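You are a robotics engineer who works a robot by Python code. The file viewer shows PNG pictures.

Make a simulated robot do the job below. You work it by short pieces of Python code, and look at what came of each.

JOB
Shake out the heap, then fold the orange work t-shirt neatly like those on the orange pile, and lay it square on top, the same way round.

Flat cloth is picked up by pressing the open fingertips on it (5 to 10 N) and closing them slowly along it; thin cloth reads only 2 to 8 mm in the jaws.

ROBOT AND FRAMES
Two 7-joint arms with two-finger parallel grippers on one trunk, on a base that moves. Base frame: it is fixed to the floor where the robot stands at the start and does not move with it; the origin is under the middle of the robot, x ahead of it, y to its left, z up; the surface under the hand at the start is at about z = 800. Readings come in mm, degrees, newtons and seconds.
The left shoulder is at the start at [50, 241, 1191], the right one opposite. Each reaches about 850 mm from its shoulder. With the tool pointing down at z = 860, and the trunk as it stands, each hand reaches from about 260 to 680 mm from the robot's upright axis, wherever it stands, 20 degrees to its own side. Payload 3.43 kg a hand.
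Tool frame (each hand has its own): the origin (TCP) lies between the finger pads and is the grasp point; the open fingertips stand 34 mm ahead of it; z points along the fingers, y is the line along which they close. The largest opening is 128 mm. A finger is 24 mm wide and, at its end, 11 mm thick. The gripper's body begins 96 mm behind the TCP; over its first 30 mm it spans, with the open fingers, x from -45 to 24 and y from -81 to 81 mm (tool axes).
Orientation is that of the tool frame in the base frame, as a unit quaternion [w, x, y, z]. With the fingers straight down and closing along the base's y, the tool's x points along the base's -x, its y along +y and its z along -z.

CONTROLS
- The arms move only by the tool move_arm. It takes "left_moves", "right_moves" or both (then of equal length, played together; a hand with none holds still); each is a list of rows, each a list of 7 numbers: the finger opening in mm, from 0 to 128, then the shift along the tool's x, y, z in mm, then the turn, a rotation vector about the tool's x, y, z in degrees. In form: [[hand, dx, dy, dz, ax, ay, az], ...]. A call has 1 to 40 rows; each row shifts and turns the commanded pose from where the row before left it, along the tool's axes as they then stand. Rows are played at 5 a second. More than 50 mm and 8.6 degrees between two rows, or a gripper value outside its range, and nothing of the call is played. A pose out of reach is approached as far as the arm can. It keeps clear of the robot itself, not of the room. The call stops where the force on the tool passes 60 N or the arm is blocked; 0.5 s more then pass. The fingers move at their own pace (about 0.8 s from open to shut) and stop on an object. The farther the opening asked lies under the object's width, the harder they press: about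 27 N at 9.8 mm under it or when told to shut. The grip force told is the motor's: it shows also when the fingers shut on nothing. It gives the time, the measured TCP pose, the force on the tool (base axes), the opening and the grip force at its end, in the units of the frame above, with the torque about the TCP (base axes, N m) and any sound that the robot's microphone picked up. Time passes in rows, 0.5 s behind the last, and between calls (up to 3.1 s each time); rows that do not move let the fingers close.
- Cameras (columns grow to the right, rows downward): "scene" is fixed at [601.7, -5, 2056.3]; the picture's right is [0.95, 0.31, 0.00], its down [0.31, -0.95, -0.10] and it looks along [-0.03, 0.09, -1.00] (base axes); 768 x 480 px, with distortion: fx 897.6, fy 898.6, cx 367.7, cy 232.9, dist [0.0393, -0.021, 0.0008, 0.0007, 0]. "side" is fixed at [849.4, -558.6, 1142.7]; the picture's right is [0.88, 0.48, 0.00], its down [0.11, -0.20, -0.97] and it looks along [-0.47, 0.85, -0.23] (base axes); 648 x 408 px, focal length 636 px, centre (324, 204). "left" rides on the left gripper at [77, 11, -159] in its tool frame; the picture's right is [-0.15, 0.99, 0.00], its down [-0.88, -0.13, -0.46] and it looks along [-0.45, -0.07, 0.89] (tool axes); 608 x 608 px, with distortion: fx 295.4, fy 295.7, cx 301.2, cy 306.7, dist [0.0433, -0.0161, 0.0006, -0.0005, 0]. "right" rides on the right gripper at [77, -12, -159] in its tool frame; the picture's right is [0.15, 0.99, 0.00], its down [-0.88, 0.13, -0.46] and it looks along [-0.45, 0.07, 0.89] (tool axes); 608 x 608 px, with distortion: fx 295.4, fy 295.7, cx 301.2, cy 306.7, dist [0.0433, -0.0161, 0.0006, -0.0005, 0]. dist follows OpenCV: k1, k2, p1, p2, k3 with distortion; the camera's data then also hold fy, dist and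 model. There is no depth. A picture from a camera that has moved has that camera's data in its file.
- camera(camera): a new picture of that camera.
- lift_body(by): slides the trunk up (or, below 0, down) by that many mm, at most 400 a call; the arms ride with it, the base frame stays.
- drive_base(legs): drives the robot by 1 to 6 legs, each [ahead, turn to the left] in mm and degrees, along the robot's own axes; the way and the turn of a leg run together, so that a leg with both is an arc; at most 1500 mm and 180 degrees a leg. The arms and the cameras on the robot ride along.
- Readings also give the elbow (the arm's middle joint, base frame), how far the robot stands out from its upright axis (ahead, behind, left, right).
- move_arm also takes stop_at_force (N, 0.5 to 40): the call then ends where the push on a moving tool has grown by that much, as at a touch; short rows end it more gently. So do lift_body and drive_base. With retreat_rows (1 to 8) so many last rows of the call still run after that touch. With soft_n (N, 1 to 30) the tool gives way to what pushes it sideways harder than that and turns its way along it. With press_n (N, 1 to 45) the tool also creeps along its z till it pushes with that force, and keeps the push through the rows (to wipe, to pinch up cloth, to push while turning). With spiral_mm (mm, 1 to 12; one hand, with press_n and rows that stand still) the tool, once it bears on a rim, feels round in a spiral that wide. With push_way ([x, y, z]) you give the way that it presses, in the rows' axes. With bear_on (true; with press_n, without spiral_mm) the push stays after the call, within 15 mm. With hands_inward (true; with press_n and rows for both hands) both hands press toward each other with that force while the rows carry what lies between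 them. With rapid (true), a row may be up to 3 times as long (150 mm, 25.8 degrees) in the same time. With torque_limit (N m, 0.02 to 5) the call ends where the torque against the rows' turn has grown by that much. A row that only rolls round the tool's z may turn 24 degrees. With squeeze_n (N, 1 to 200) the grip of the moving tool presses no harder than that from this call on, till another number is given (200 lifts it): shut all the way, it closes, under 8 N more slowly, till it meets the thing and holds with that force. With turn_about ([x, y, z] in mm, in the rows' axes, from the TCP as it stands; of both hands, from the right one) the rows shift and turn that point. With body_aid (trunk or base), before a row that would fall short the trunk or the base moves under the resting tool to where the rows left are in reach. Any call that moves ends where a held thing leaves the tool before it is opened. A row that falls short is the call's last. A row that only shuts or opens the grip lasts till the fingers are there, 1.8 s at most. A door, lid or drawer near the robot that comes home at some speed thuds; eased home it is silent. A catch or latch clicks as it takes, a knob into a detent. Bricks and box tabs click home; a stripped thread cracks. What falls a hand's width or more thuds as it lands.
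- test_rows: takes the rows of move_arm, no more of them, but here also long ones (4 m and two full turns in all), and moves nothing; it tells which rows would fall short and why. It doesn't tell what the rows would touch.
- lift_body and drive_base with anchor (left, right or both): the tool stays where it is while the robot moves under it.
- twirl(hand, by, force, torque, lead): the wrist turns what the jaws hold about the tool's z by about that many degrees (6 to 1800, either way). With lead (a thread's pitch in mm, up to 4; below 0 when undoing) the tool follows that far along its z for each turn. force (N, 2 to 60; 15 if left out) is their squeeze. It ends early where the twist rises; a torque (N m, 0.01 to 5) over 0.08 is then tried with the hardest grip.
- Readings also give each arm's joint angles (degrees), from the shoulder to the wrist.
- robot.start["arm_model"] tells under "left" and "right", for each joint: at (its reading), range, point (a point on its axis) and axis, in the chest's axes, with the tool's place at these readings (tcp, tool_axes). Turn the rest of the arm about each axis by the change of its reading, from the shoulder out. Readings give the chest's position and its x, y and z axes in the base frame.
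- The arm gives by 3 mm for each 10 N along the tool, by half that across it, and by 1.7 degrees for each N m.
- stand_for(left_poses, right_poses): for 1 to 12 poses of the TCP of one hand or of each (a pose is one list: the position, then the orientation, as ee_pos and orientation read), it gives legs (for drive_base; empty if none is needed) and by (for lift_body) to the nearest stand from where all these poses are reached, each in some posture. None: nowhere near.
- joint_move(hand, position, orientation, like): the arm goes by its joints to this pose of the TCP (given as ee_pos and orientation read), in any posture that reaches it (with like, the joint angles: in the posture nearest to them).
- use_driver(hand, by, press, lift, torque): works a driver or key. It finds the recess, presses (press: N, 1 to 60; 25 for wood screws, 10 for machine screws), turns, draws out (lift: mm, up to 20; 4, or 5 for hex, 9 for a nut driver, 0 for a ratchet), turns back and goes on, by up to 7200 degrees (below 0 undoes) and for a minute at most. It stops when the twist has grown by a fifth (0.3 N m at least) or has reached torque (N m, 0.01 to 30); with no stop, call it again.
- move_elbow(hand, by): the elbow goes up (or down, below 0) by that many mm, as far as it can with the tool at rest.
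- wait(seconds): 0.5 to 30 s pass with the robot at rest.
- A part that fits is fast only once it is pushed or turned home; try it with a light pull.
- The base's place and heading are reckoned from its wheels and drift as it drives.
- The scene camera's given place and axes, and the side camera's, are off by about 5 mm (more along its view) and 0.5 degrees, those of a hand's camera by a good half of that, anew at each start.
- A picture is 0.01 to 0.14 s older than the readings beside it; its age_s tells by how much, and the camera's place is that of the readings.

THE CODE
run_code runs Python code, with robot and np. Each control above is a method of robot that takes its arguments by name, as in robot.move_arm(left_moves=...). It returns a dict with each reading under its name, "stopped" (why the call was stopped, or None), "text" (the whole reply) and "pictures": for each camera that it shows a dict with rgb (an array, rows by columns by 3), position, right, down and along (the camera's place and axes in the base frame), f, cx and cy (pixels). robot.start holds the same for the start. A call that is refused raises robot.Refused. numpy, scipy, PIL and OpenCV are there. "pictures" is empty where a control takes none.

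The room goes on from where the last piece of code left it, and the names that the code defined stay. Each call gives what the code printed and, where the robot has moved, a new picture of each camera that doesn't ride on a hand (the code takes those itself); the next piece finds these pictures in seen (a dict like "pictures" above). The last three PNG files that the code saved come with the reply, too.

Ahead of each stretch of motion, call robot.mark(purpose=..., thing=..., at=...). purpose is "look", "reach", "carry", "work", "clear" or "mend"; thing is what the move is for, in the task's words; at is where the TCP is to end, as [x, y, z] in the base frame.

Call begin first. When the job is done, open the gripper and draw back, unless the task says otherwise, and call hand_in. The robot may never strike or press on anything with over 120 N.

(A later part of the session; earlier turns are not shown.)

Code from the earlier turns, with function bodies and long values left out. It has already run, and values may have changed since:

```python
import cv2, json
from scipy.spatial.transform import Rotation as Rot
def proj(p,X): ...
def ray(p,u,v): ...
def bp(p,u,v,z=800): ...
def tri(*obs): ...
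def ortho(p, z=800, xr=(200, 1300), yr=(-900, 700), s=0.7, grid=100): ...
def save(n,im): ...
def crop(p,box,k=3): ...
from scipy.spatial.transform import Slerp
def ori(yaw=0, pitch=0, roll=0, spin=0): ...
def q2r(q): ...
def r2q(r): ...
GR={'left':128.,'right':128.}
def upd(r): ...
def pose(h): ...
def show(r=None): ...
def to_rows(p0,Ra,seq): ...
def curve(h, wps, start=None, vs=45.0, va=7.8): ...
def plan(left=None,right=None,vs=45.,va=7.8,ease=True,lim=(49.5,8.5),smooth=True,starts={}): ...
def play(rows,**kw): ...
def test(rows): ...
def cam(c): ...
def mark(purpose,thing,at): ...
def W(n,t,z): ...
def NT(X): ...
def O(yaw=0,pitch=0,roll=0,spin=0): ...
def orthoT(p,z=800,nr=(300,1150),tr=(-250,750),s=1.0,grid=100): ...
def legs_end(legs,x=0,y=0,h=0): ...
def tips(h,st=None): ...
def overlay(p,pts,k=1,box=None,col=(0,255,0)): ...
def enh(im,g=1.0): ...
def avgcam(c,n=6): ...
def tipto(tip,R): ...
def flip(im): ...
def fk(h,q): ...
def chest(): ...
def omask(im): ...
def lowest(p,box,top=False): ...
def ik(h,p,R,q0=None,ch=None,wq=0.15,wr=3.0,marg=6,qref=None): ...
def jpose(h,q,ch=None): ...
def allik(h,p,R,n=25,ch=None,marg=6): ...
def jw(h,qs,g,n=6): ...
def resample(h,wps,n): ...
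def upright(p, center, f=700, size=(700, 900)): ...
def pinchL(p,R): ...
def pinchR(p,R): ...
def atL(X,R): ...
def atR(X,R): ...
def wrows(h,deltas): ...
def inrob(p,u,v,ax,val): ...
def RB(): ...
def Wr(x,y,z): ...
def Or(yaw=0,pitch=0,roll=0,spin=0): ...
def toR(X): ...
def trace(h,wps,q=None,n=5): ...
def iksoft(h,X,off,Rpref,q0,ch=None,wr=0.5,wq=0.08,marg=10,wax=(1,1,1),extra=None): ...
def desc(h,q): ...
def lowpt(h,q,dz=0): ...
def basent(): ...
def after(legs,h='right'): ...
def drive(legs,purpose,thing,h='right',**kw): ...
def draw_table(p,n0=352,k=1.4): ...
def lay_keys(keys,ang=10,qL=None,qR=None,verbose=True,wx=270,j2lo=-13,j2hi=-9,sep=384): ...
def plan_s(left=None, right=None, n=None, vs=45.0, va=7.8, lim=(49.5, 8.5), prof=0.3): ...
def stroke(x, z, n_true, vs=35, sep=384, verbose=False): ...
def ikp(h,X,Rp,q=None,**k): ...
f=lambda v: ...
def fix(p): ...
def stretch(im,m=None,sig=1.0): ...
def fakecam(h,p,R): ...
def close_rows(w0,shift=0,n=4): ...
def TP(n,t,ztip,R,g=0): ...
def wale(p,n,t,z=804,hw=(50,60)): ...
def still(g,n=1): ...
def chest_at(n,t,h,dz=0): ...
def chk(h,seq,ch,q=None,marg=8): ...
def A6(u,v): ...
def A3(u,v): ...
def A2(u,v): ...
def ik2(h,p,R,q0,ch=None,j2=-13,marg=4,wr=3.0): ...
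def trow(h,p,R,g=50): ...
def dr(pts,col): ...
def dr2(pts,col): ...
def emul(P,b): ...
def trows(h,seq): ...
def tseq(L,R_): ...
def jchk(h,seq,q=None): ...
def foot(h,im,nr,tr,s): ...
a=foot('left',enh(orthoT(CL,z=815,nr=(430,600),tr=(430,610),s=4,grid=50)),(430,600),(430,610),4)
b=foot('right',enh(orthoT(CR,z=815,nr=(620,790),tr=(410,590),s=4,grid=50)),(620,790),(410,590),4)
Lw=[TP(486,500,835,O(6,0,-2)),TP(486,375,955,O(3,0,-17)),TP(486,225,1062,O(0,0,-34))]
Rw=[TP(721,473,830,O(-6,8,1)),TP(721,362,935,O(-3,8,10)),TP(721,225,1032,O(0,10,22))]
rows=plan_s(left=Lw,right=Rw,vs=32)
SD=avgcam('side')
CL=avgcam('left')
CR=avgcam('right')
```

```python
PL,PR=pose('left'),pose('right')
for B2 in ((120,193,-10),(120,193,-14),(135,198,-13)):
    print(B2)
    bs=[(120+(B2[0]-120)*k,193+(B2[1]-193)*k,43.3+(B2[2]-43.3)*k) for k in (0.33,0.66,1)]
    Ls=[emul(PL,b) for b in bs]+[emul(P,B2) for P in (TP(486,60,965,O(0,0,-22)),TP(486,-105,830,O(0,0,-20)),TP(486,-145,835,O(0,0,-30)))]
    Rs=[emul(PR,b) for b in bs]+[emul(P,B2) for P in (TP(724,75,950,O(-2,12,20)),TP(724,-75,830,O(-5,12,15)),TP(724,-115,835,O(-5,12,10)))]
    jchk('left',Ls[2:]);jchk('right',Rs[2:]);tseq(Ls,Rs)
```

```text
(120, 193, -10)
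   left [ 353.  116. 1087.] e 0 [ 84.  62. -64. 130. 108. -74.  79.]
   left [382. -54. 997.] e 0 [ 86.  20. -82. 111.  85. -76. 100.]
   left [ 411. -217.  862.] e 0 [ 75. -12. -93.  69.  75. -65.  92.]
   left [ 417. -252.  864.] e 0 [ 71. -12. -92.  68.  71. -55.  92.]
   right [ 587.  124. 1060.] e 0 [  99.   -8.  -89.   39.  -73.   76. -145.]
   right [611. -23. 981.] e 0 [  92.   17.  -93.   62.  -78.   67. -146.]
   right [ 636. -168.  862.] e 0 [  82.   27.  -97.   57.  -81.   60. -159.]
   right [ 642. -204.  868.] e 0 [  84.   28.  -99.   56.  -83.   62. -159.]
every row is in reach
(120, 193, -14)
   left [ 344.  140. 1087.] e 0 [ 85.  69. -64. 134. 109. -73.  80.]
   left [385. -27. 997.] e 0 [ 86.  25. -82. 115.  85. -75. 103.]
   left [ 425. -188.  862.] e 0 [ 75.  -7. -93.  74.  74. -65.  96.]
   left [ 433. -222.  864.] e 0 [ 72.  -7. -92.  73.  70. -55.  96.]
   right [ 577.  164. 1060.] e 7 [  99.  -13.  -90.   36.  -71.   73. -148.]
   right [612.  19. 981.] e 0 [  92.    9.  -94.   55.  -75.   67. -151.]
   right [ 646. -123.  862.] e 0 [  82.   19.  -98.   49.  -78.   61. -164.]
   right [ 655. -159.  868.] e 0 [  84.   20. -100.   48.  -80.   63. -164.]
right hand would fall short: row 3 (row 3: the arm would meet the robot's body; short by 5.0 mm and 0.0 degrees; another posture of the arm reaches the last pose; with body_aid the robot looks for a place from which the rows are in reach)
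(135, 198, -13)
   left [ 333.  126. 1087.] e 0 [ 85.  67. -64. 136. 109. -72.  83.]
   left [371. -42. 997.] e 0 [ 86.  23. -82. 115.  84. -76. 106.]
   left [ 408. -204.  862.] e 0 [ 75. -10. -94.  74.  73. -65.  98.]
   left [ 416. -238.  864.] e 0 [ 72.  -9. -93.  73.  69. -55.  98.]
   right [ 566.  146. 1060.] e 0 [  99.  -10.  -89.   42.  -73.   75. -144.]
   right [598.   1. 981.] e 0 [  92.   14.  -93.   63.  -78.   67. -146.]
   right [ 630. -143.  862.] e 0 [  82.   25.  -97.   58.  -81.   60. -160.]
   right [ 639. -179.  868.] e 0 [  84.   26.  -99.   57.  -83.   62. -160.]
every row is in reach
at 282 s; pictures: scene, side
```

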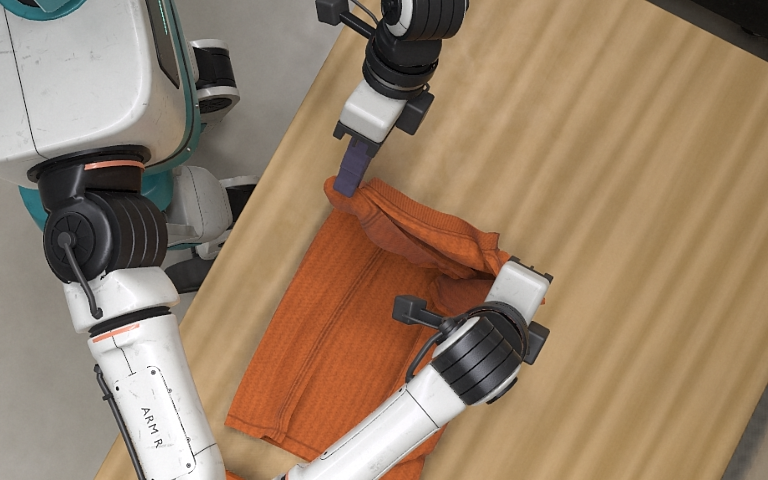

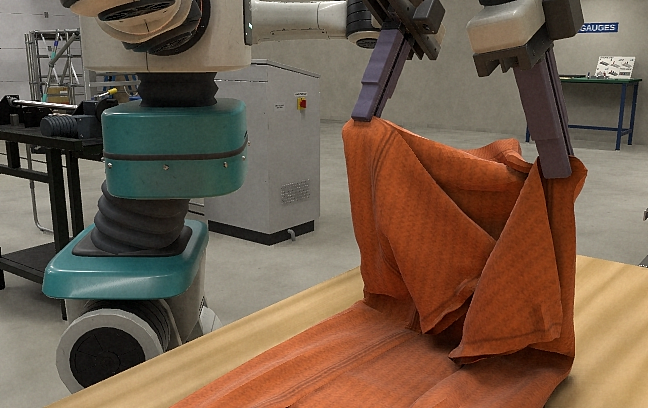

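```python
drive([[12,-55]],'work','orange work t-shirt: fold it in half',h='right',anchor='both')
SC=avgcam('scene');SD=avgcam('side');CL=avgcam('left');CR=avgcam('right')
save('a.png',crop(SD,(200,0,648,408),2.4))
save('b.png',enh(orthoT(CL,z=808,nr=(330,850),tr=(-600,300),s=1.4,grid=100)))
save('c.png',enh(orthoT(CR,z=808,nr=(330,850),tr=(-200,400),s=1.6,grid=100)))
for h in('left','right'):print(NT(tips(h).mean(0)).round(1))
```

```text
t 291.1 stopped None base [166.8, 170.6, -24.1] trunk [-364.0, 37.0]
  left [519.8, 141.8, 1086.7] z [-0.12 -0.54 -0.83] y [ 0.18  0.81 -0.56] F [-0.7, -0.4, 0.2] w 3.4 gf 27.0 J [83.3, 63.9, -61.4, 133.9, 107.8, -74.5, 83.2] el [556.0, 554.0, 1185.0]
  right [739.4, 60.8, 1059.9] z [ 0.24  0.33 -0.92] y [0.13 0.92 0.36] F [0.1, 1.2, 0.8] w 4.1 gf 26.5 J [100.2, -8.0, -91.9, 43.2, -69.8, 73.9, -143.3] el [410.0, -136.0, 1246.0]
base n,t,h [135.1 196.7 -14.2]
[ 487.   210.  1058.4]
[ 724.   199.1 1028.8]
at 292 s; pictures: scene, side, a.png, b.png, c.png
```

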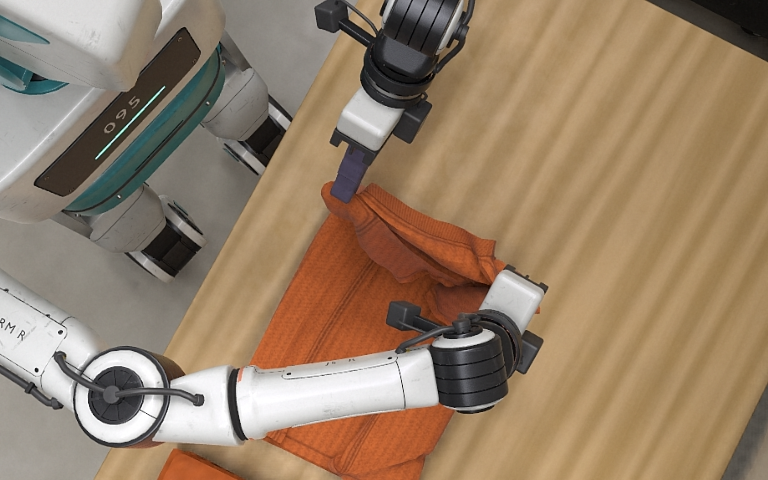

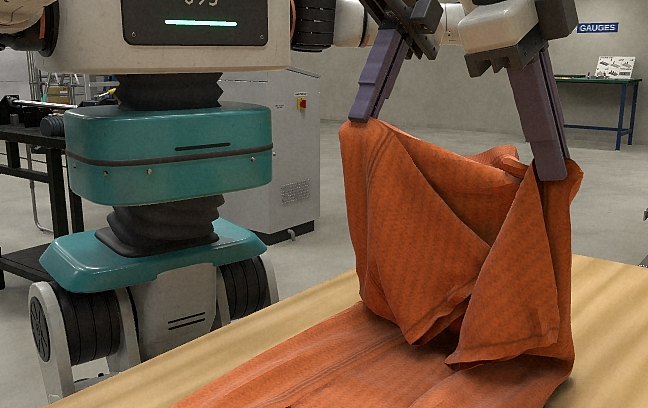

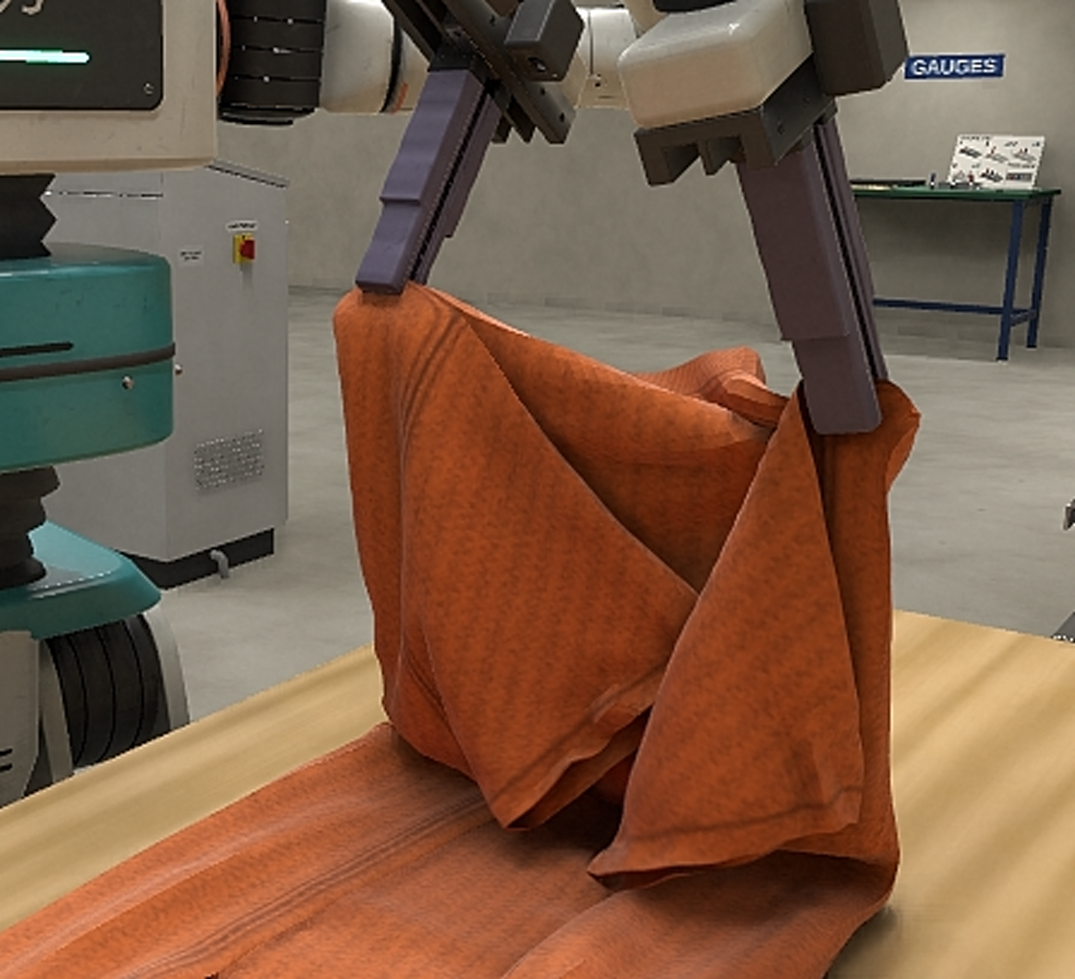

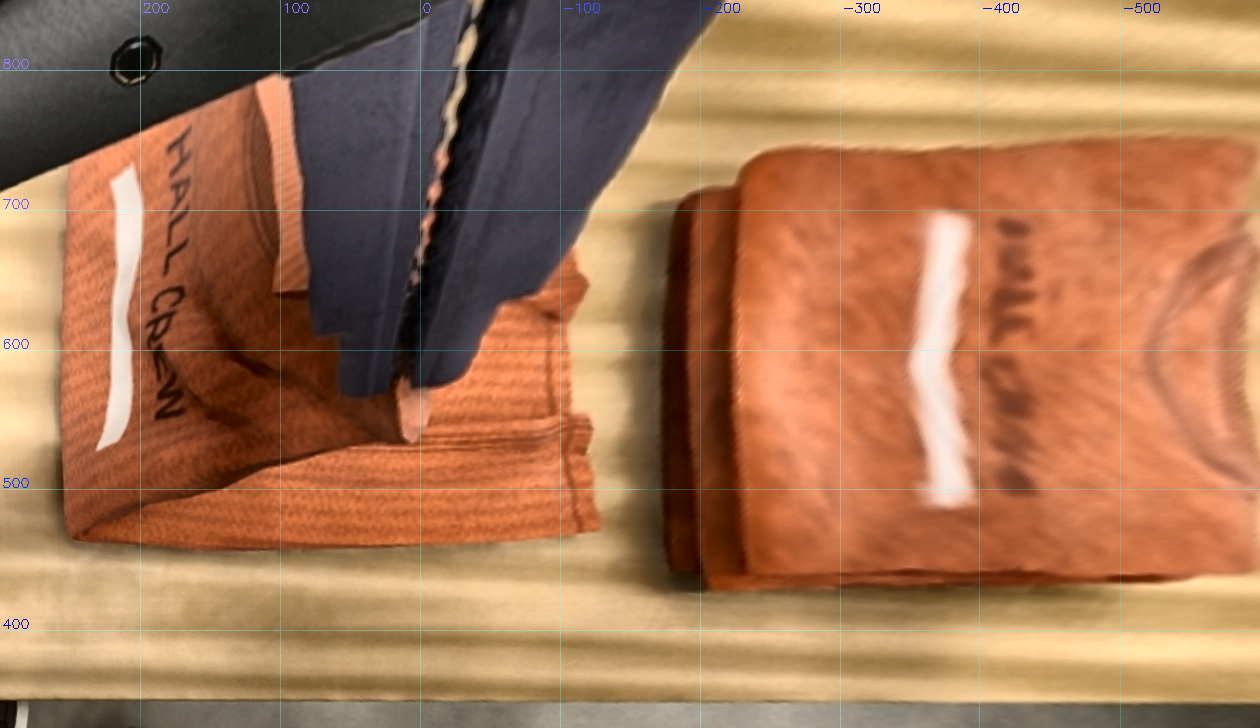

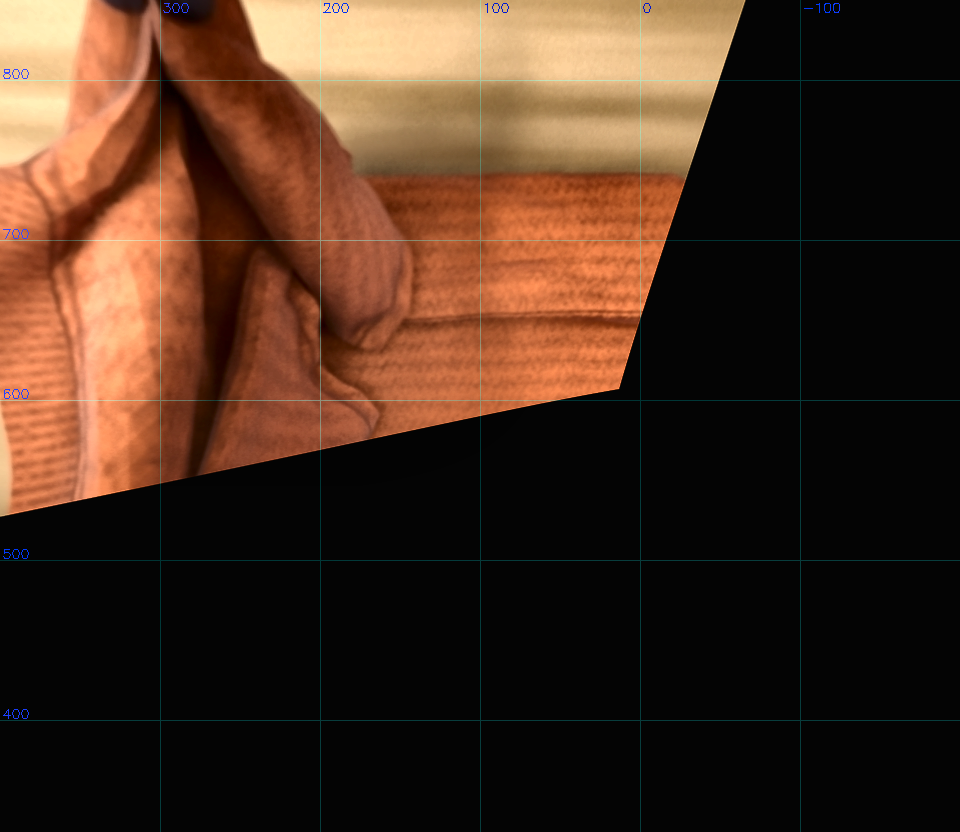

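```python
Lw=[TP(484,140,1050,O(0,0,-15)),TP(482,55,975,O(0,0,0)),TP(482,-30,897,O(0,0,-4))]
Rw=[TP(727,155,1030,O(-2,12,25)),TP(728,82,972,O(-3,12,27)),TP(728,0,897,O(-4,12,24))]
rows=plan_s(left=Lw,right=Rw,vs=30);test(rows)
mark('work','orange work t-shirt: fold it in half',Rw[-1][0])
play(rows)
SC=avgcam('scene');SD=avgcam('side');CL=avgcam('left');CR=avgcam('right')
save('a.png',enh(orthoT(fix(SC),z=812,nr=(380,820),tr=(-200,320),s=2)))
save('b.png',np.hstack([enh(crop(CL,(0,0,608,450),1.2)),enh(crop(CR,(0,0,608,450),1.2))]))
for h in('left','right'):print(NT(tips(h).mean(0)).round(1))
```

```text
15 rows: every row is in reach
t 296.0 stopped None base [166.8, 170.7, -24.1] trunk [-364.0, 37.0]
  left [470.0, -109.3, 930.9] z [-0.01 -0.07 -1.  ] y [ 0.17  0.98 -0.07] F [-0.1, 0.4, -0.5] w 3.2 gf 27.1 J [87.3, -6.5, -91.8, 80.7, 86.8, -83.8, 101.6] el [563.0, 195.0, 1177.0]
  right [707.5, -136.5, 927.7] z [ 0.28  0.35 -0.9 ] y [0.14 0.91 0.39] F [0.3, 1.0, 1.2] w 4.1 gf 26.9 J [86.4, 19.8, -94.1, 57.7, -72.7, 63.1, -159.5] el [347.0, -271.0, 1172.0]
[481.8 -29.6 897. ]
[7.278e+02 1.000e-01 8.973e+02]
at 297 s; pictures: scene, side, a.png, b.png
```

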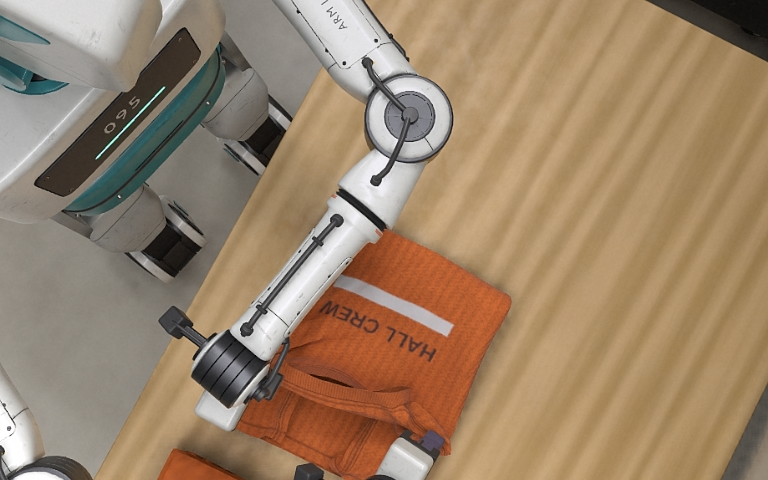

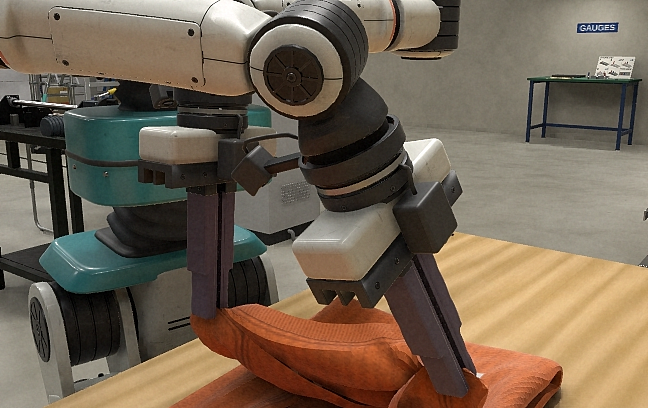

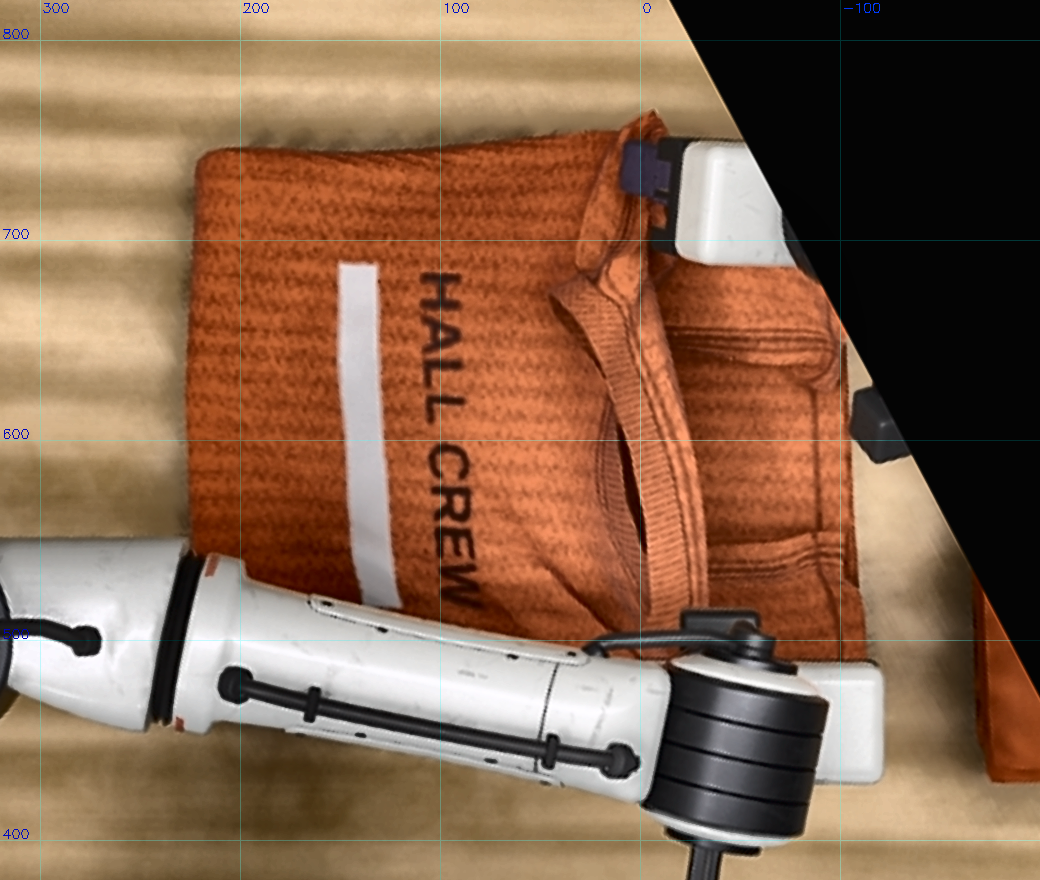

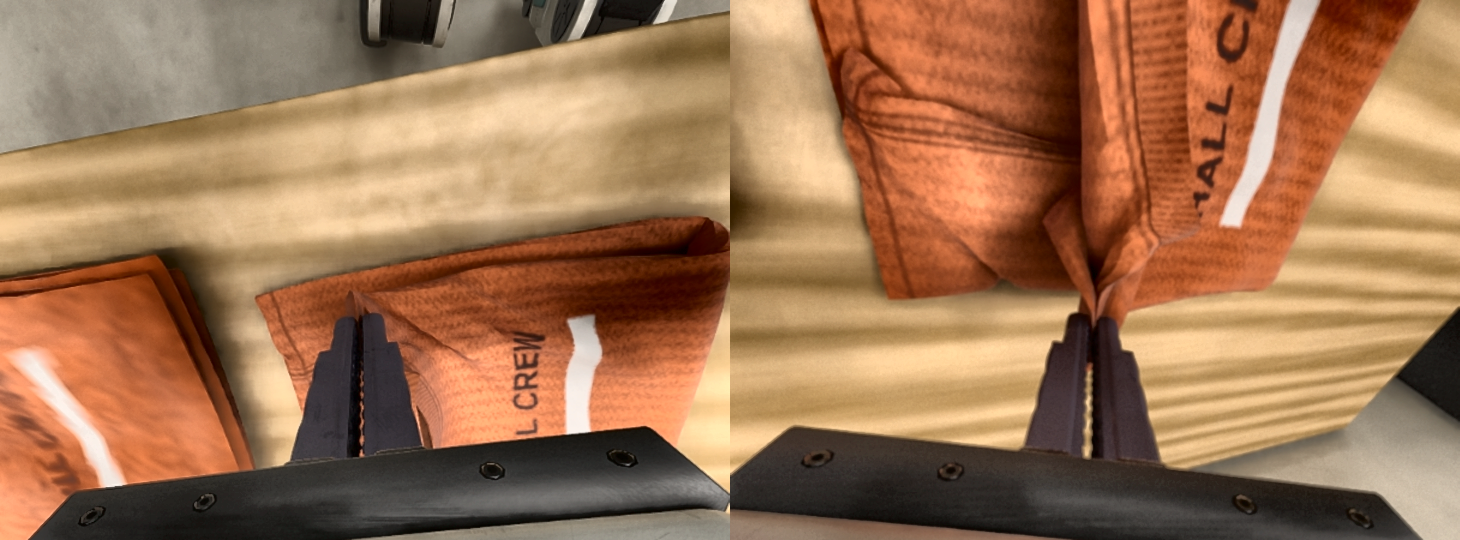

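```python
Lw=[TP(483,-75,862,O(0,0,-10)),TP(484,-110,830,O(0,0,-17))]
Rw=[TP(727,-46,862,O(-4,12,24)),TP(726,-82,830,O(-5,12,22))]
rows=plan_s(left=Lw,right=Rw,vs=25);test(rows)
mark('work','orange work t-shirt: fold it in half',Rw[-1][0])
play(rows)
SC=avgcam('scene');SD=avgcam('side');CL=avgcam('left');CR=avgcam('right')
save('a.png',enh(orthoT(fix(SC),z=820,nr=(380,820),tr=(-200,320),s=2)))
save('b.png',np.hstack([enh(crop(CL,(0,0,608,450),1.2)),enh(crop(CR,(0,0,608,450),1.2))]))
for h in('left','right'):print(NT(tips(h).mean(0)).round(1))
```

```text
7 rows: every row is in reach
t 302.1 stopped None base [166.8, 170.7, -24.1] trunk [-364.0, 37.0]
  left [459.6, -181.4, 862.7] z [-0.05 -0.28 -0.96] y [ 0.17  0.94 -0.29] F [0.1, 1.2, 2.3] w 3.4 gf 27.0 J [77.1, -11.4, -94.5, 70.5, 76.6, -67.4, 97.3] el [540.0, 176.0, 1124.0]
  right [691.6, -216.0, 860.4] z [ 0.29  0.32 -0.9 ] y [0.16 0.91 0.37] F [-0.1, 2.9, 2.7] w 4.1 gf 26.7 J [79.3, 23.4, -93.1, 49.5, -72.5, 61.2, -172.0] el [330.0, -284.0, 1137.0]
[ 483.8 -109.7  830.1]
[726.1 -81.9 829.6]
at 303 s; pictures: scene, side, a.png, b.png
```

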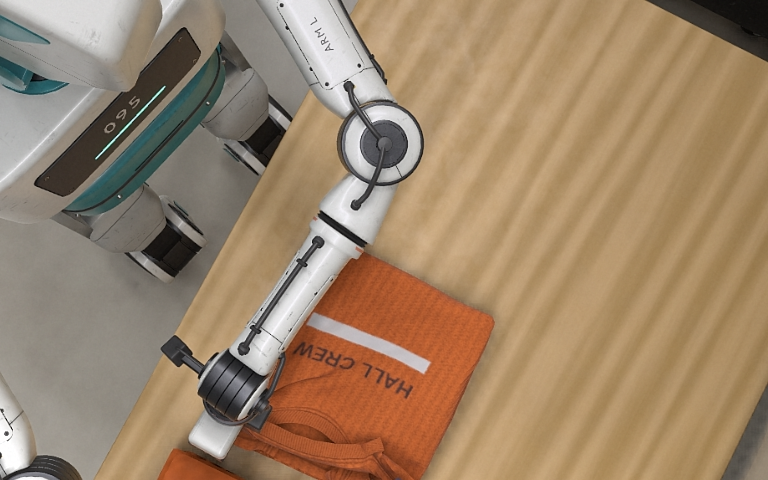

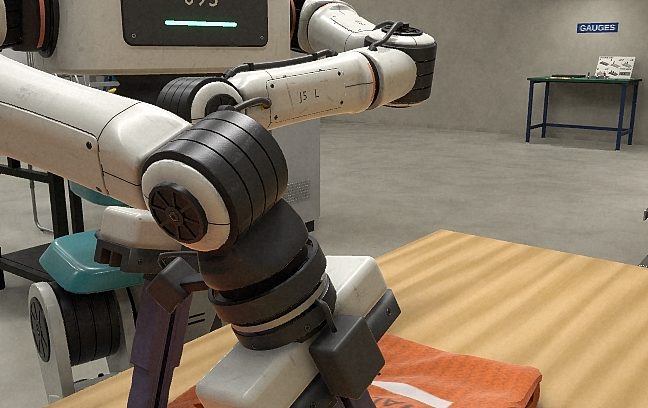

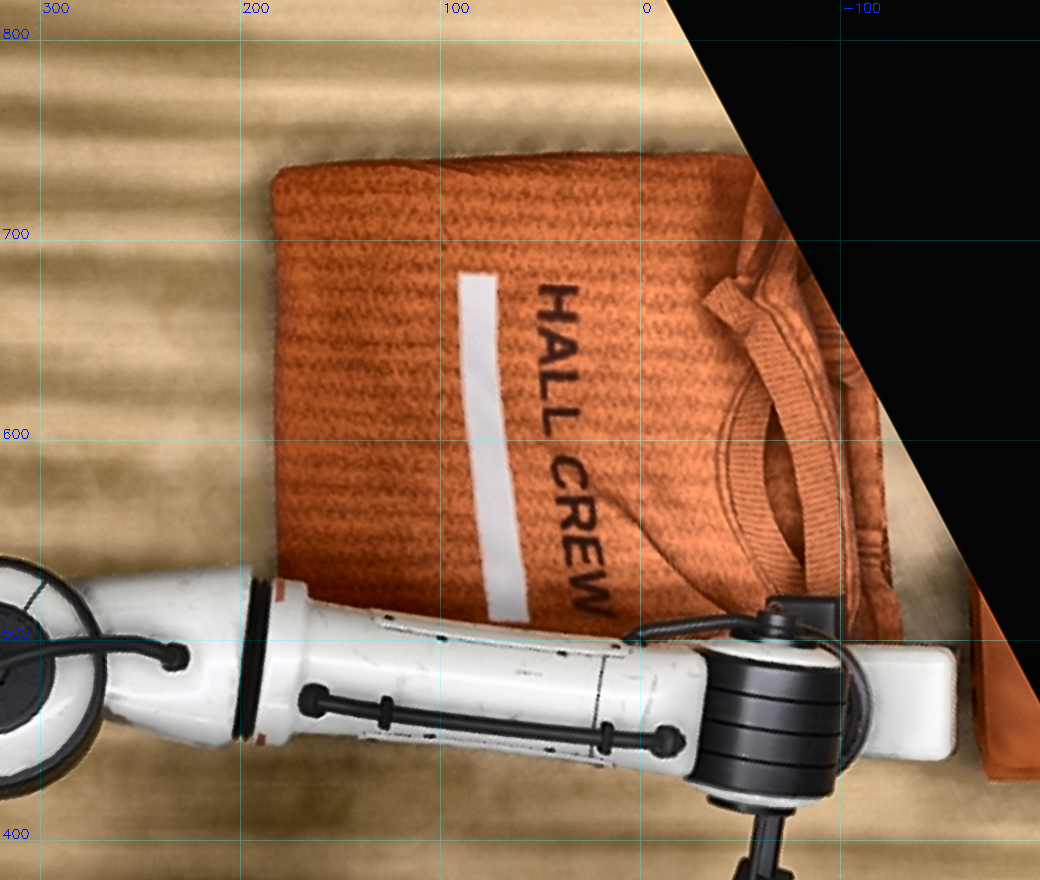

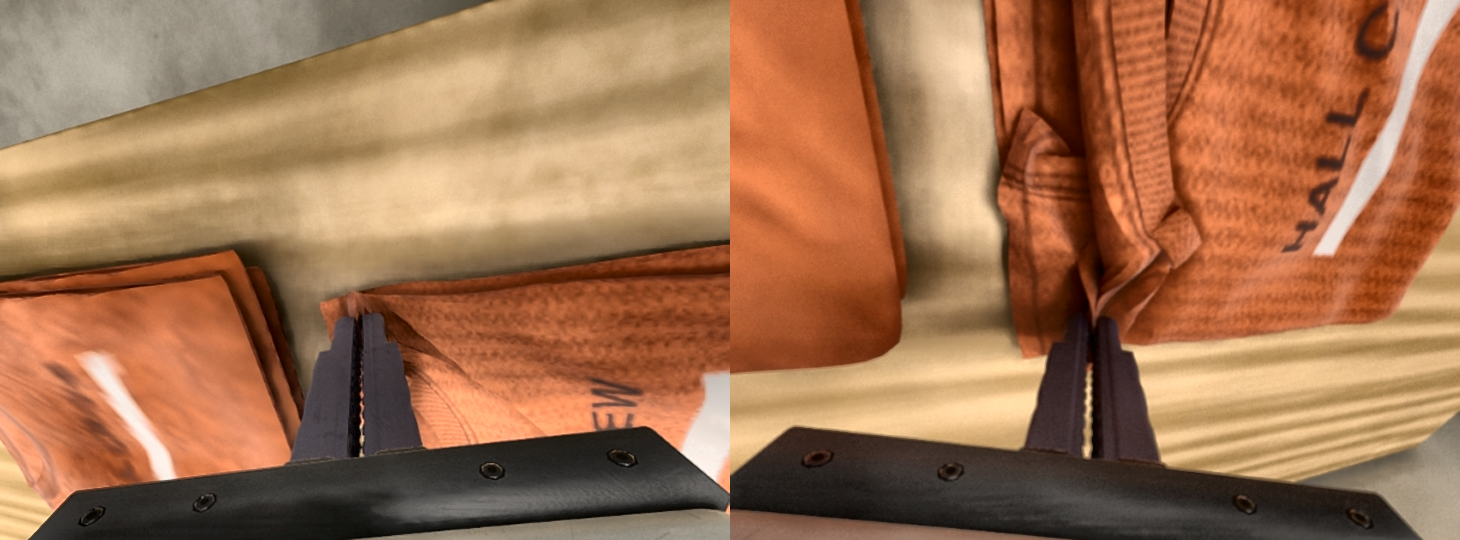

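```python
Lw=[TP(484,-107,826,O(0,0,-17),0),TP(484,-107,825,O(0,0,-17),18),TP(484,-138,826,O(0,0,-26),18),TP(484,-142,875,O(0,0,-27),18),TP(490,-110,950,O(0,0,-20),40)]
Rw=[TP(725,-92,824,O(-12,12,18),0),TP(725,-92,823,O(-12,12,18),26),TP(725,-134,825,O(-14,12,8),26),TP(725,-140,875,O(-16,12,6),26),TP(715,-135,950,O(-20,12,4),40)]
def seg(h,wps,ns):
    p0,Ra=pose(h);out=[];pp,RR=p0,Ra
    for (p,R,g),n in zip(wps,ns):
        sl=Slerp([0,1],Rot.concatenate([RR,R]))
        for k in range(1,n+1): out.append((pp+(p-pp)*k/n,sl(k/n),g))
        pp,RR=p,R
    return to_rows(p0,Ra,out)
ns=[2,5,4,2,3]
rows={'left_moves':seg('left',Lw,ns),'right_moves':seg('right',Rw,ns)};test(rows)
mark('clear','orange work t-shirt: folded in half',Rw[-1][0])
play(rows)
SC=avgcam('scene');SD=avgcam('side');CL=avgcam('left');CR=avgcam('right')
save('a.png',enh(orthoT(fix(SC),z=820,nr=(380,820),tr=(-200,320),s=2)))
save('b.png',np.hstack([enh(crop(CL,(0,0,608,450),1.2)),enh(crop(CR,(0,0,608,450),1.2))]))
for h in('left','right'):print(NT(tips(h).mean(0)).round(1))
```

```text
16 rows: every row is in reach
t 314.5 stopped None base [166.8, 170.7, -24.1] trunk [-364.0, 37.0]
  left [465.0, -181.4, 981.5] z [-0.05 -0.33 -0.94] y [ 0.16  0.93 -0.34] F [-1.1, -0.5, 0.0] w 40.3 gf 0.1 J [88.1, -8.2, -85.8, 77.3, 83.6, -74.4, 100.0] el [558.0, 187.0, 1184.0]
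  right [674.1, -253.9, 983.8] z [ 0.21 -0.04 -0.98] y [0.48 0.87 0.07] F [0.5, 1.3, -2.4] w 40.0 gf 0.1 J [99.2, 24.6, -103.5, 62.9, -83.6, 73.8, -136.8] el [327.0, -290.0, 1234.0]
[ 489.4 -110.4  949.5]
[ 715.1 -134.7  950.6]
at 314 s; pictures: scene, side, a.png, b.png
```

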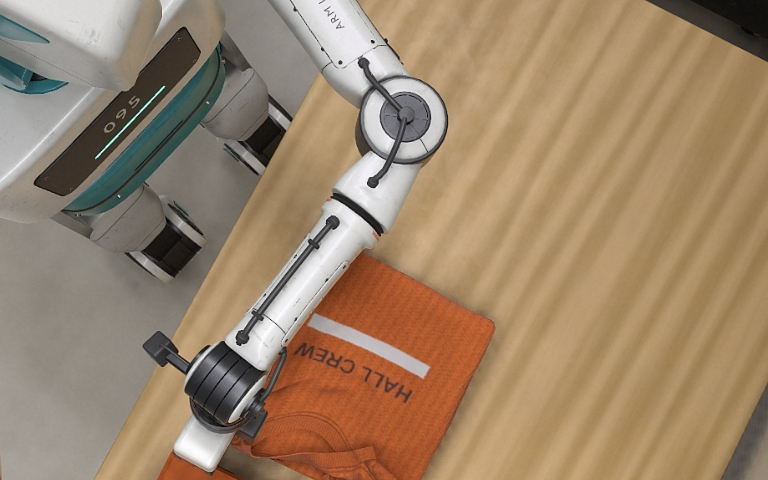

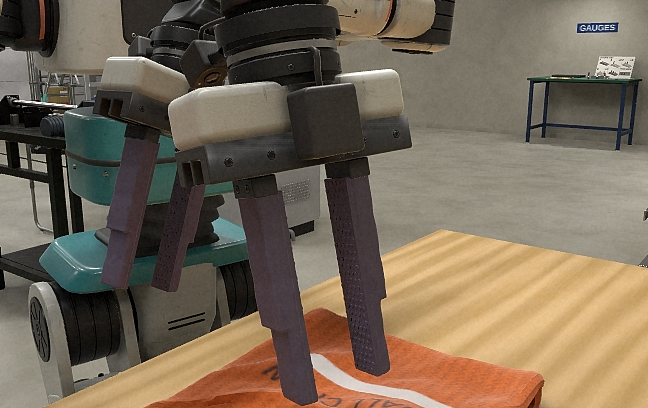

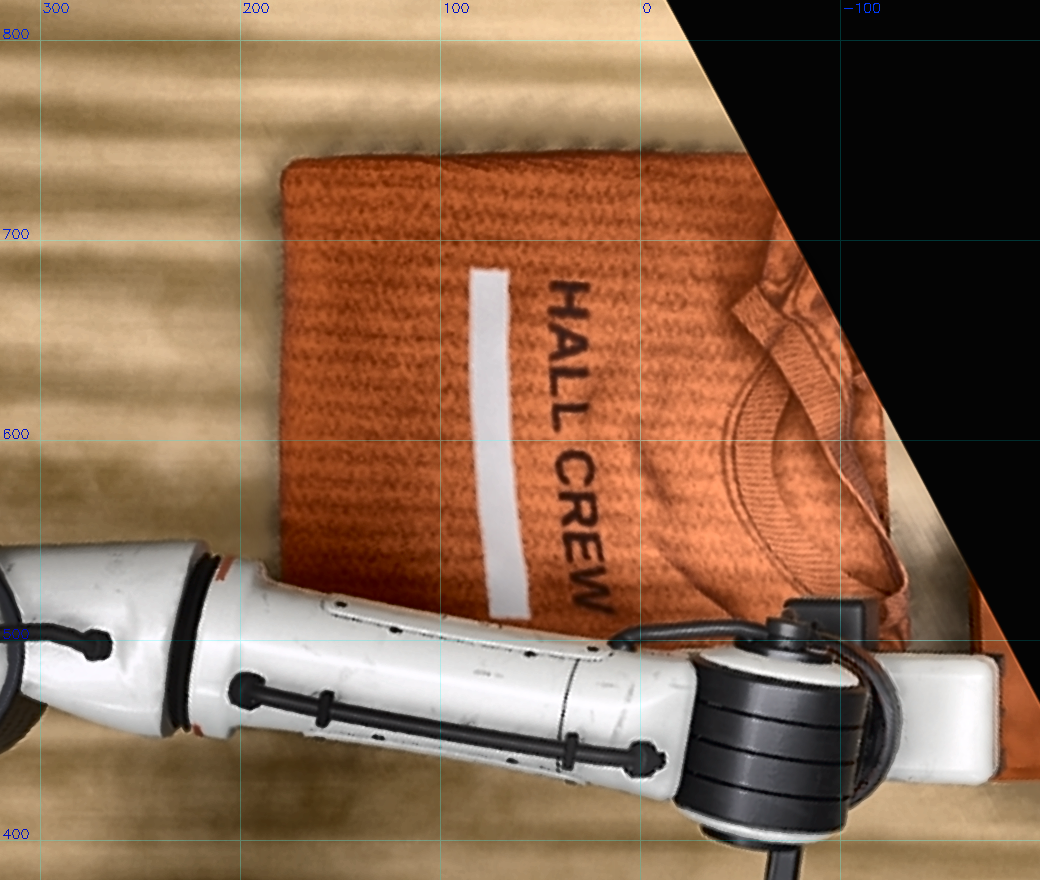

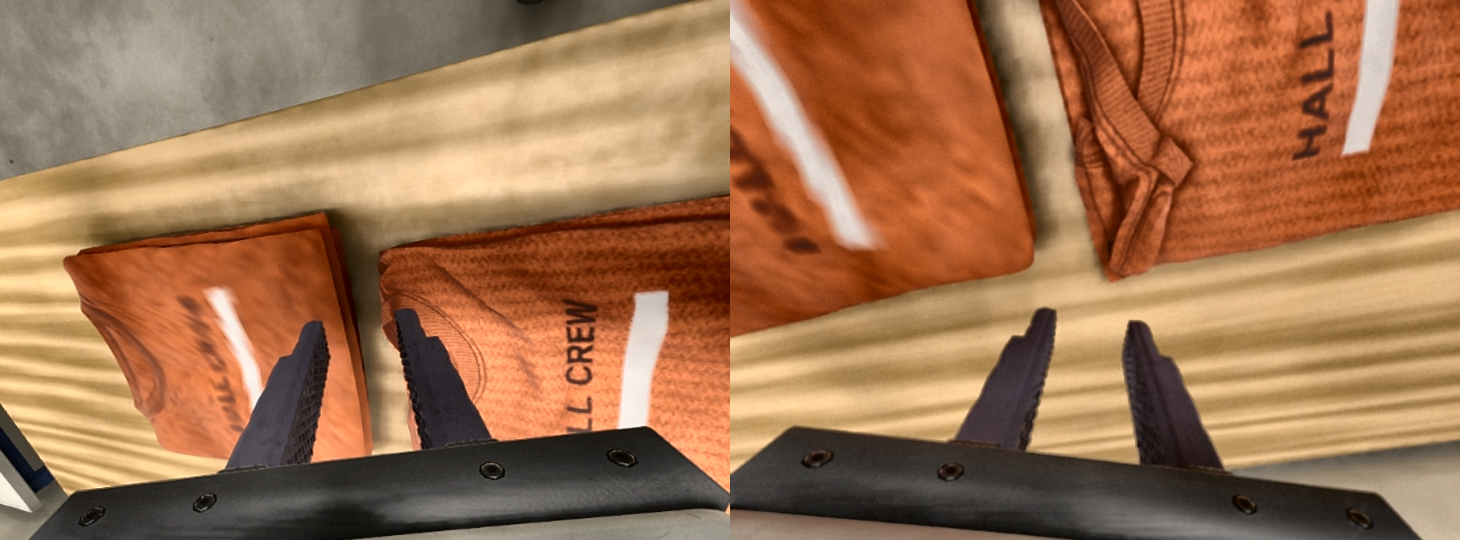

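```python
save('a.png',enh(orthoT(CR,z=825,nr=(560,780),tr=(-200,20),s=4.5,grid=50)))
save('b.png',enh(crop(CR,(250,0,430,260),4)))
save('c.png',enh(orthoT(CL,z=825,nr=(420,700),tr=(-200,60),s=3.5,grid=50)))
print(NT(CR['position']).round(),NT(CL['position']).round())
# collar tip from scene and right camera
for z in (815,825,835,845):
    print(z,NT(bp(CR,(1196-730)/1.2,164/1.2,z)).round(),NT(bp(fix(SC),372.5,447.5,z)).round())
```

```text
[ 597. -118. 1121.] [ 412.  -34. 1127.]
815 [668. -40. 815.] [667. -48. 815.]
825 [666. -43. 825.] [667. -47. 825.]
835 [664. -46. 835.] [666. -46. 835.]
845 [661. -48. 845.] [665. -45. 845.]
at 314 s; pictures: a.png, b.png, c.png
```

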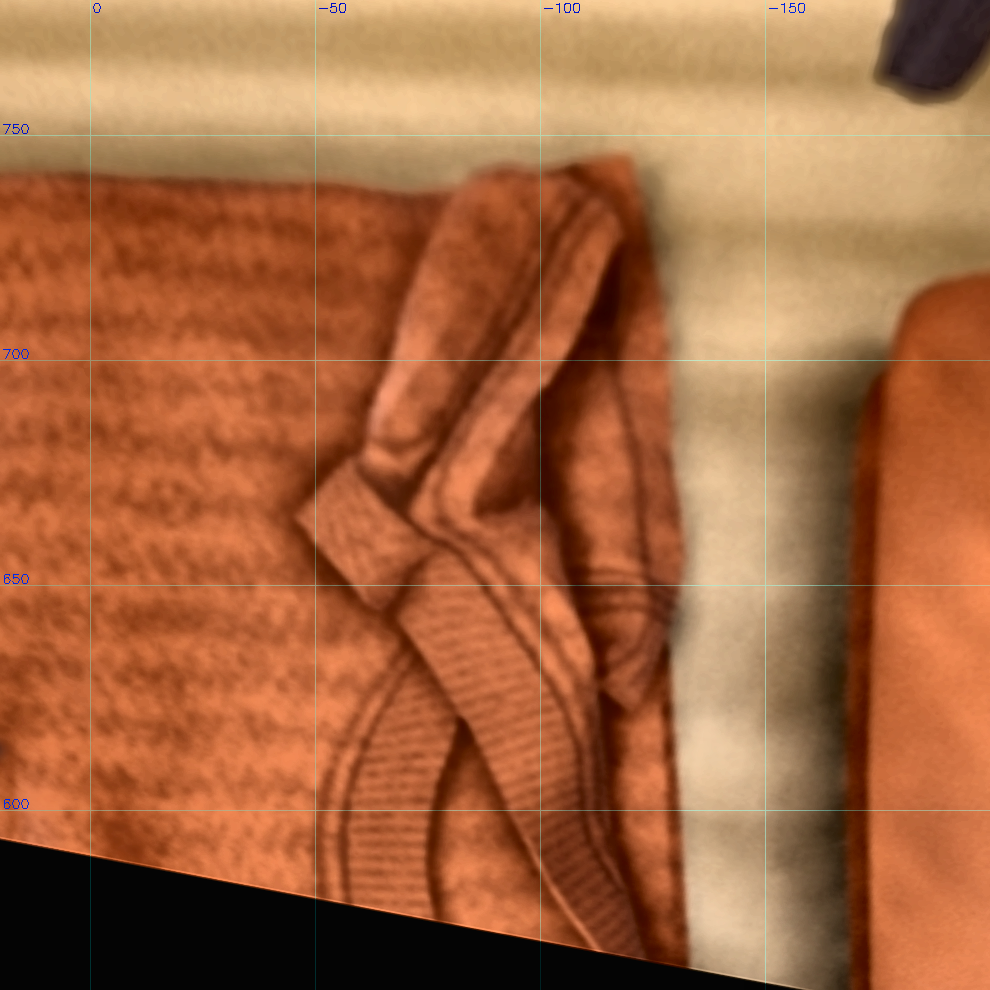

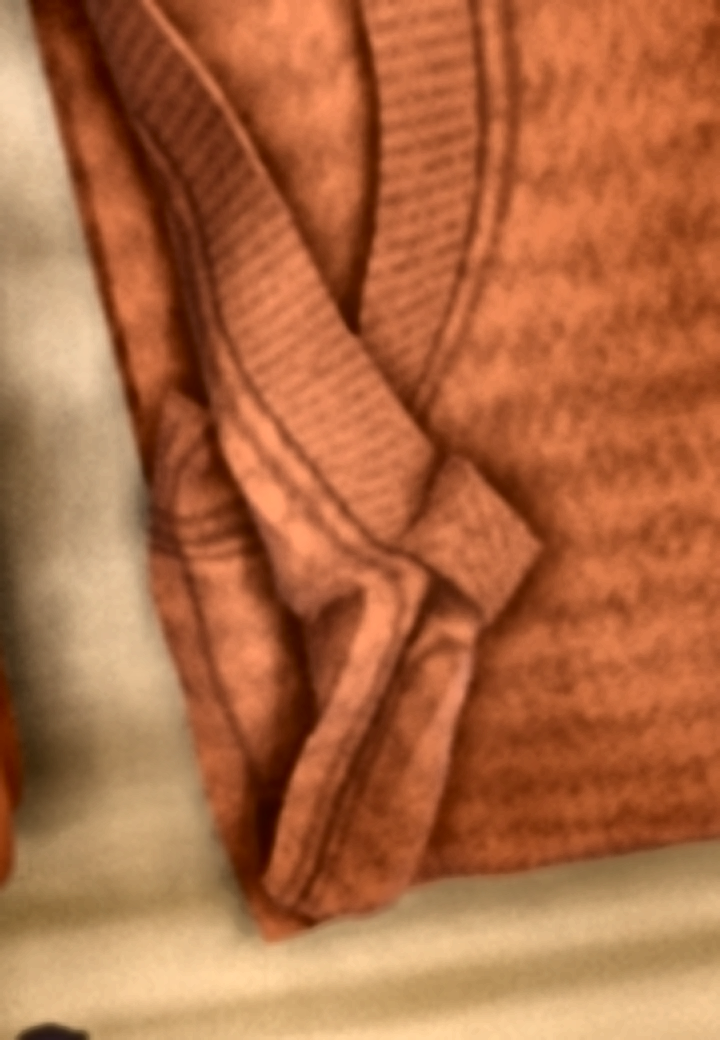

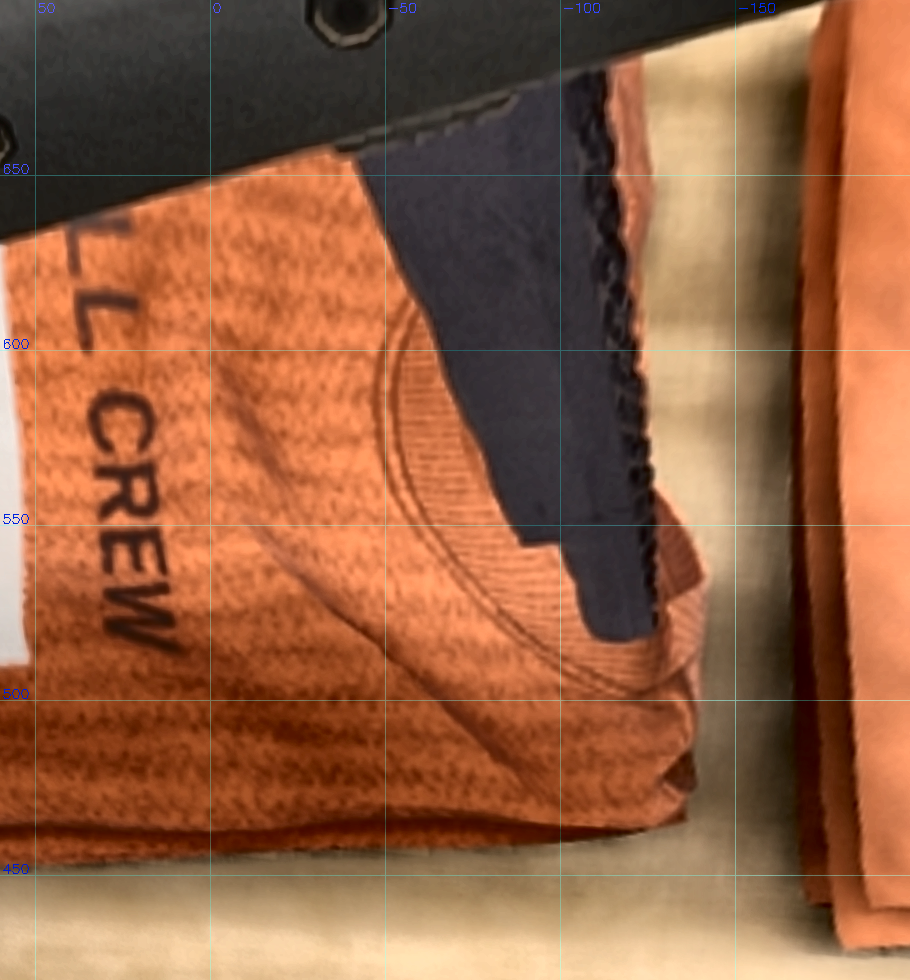

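```python
Lw=[TP(470,10,975,O(0,0,-8),50),TP(470,110,980,O(0,0,0),50)]
Rw=[TP(690,-55,915,O(-14,8,-4),12),TP(668,-20,850,O(-10,6,-12),12)]
r1=plan(left=Lw,right=Rw,vs=40)
st=(Rw[-1][0],Rw[-1][1])
sw=[TP(668,-20,822,O(-10,6,-12),12),TP(668,-50,821,O(-10,6,-12),12),TP(668,-85,829,O(-12,6,0),12),TP(668,-115,838,O(-14,6,12),12),TP(668,-142,846,O(-16,6,20),12),TP(668,-150,900,O(-16,6,16),12)]
GR0=dict(GR);GR['right']=12
r2=plan(right=sw,vs=16,va=5,starts={'right':st});GR.update(GR0)
rows={'left_moves':r1['left_moves']+still(50,len(r2['right_moves'])),'right_moves':r1['right_moves']+r2['right_moves']};test(rows)
mark('mend','orange work t-shirt: turn the collar flat',sw[-1][0])
play(rows)
SC=avgcam('scene');SD=avgcam('side');CL=avgcam('left');CR=avgcam('right')
save('a.png',enh(orthoT(fix(SC),z=820,nr=(380,820),tr=(-200,320),s=2)))
save('b.png',enh(crop(CR,(100,0,608,400),2.4)))
for h in('left','right'):print(NT(tips(h).mean(0)).round(1))
```

```text
23 rows: every row is in reach
t 319.5 stopped None base [166.8, 170.6, -24.1] trunk [-364.0, 37.0]
  left [482.5, 28.4, 1013.1] z [-0.   -0.01 -1.  ] y [ 0.17  0.99 -0.01] F [0.0, 1.0, -1.0] w 50.3 gf 0.1 J [94.9, 15.1, -84.2, 109.2, 96.7, -94.6, 108.8] el [608.0, 302.0, 1220.0]
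  right [625.3, -269.5, 931.8] z [ 0.21  0.2  -0.96] y [0.4  0.88 0.27] F [0.6, -0.1, -2.1] w 12.0 gf 0.0 J [91.2, 37.0, -99.0, 68.1, -75.0, 69.4, -150.8] el [278.0, -333.0, 1194.0]
[470.5 110.5 979.1]
[ 668.1 -150.1  899.3]
at 320 s; pictures: scene, side, a.png, b.png
```

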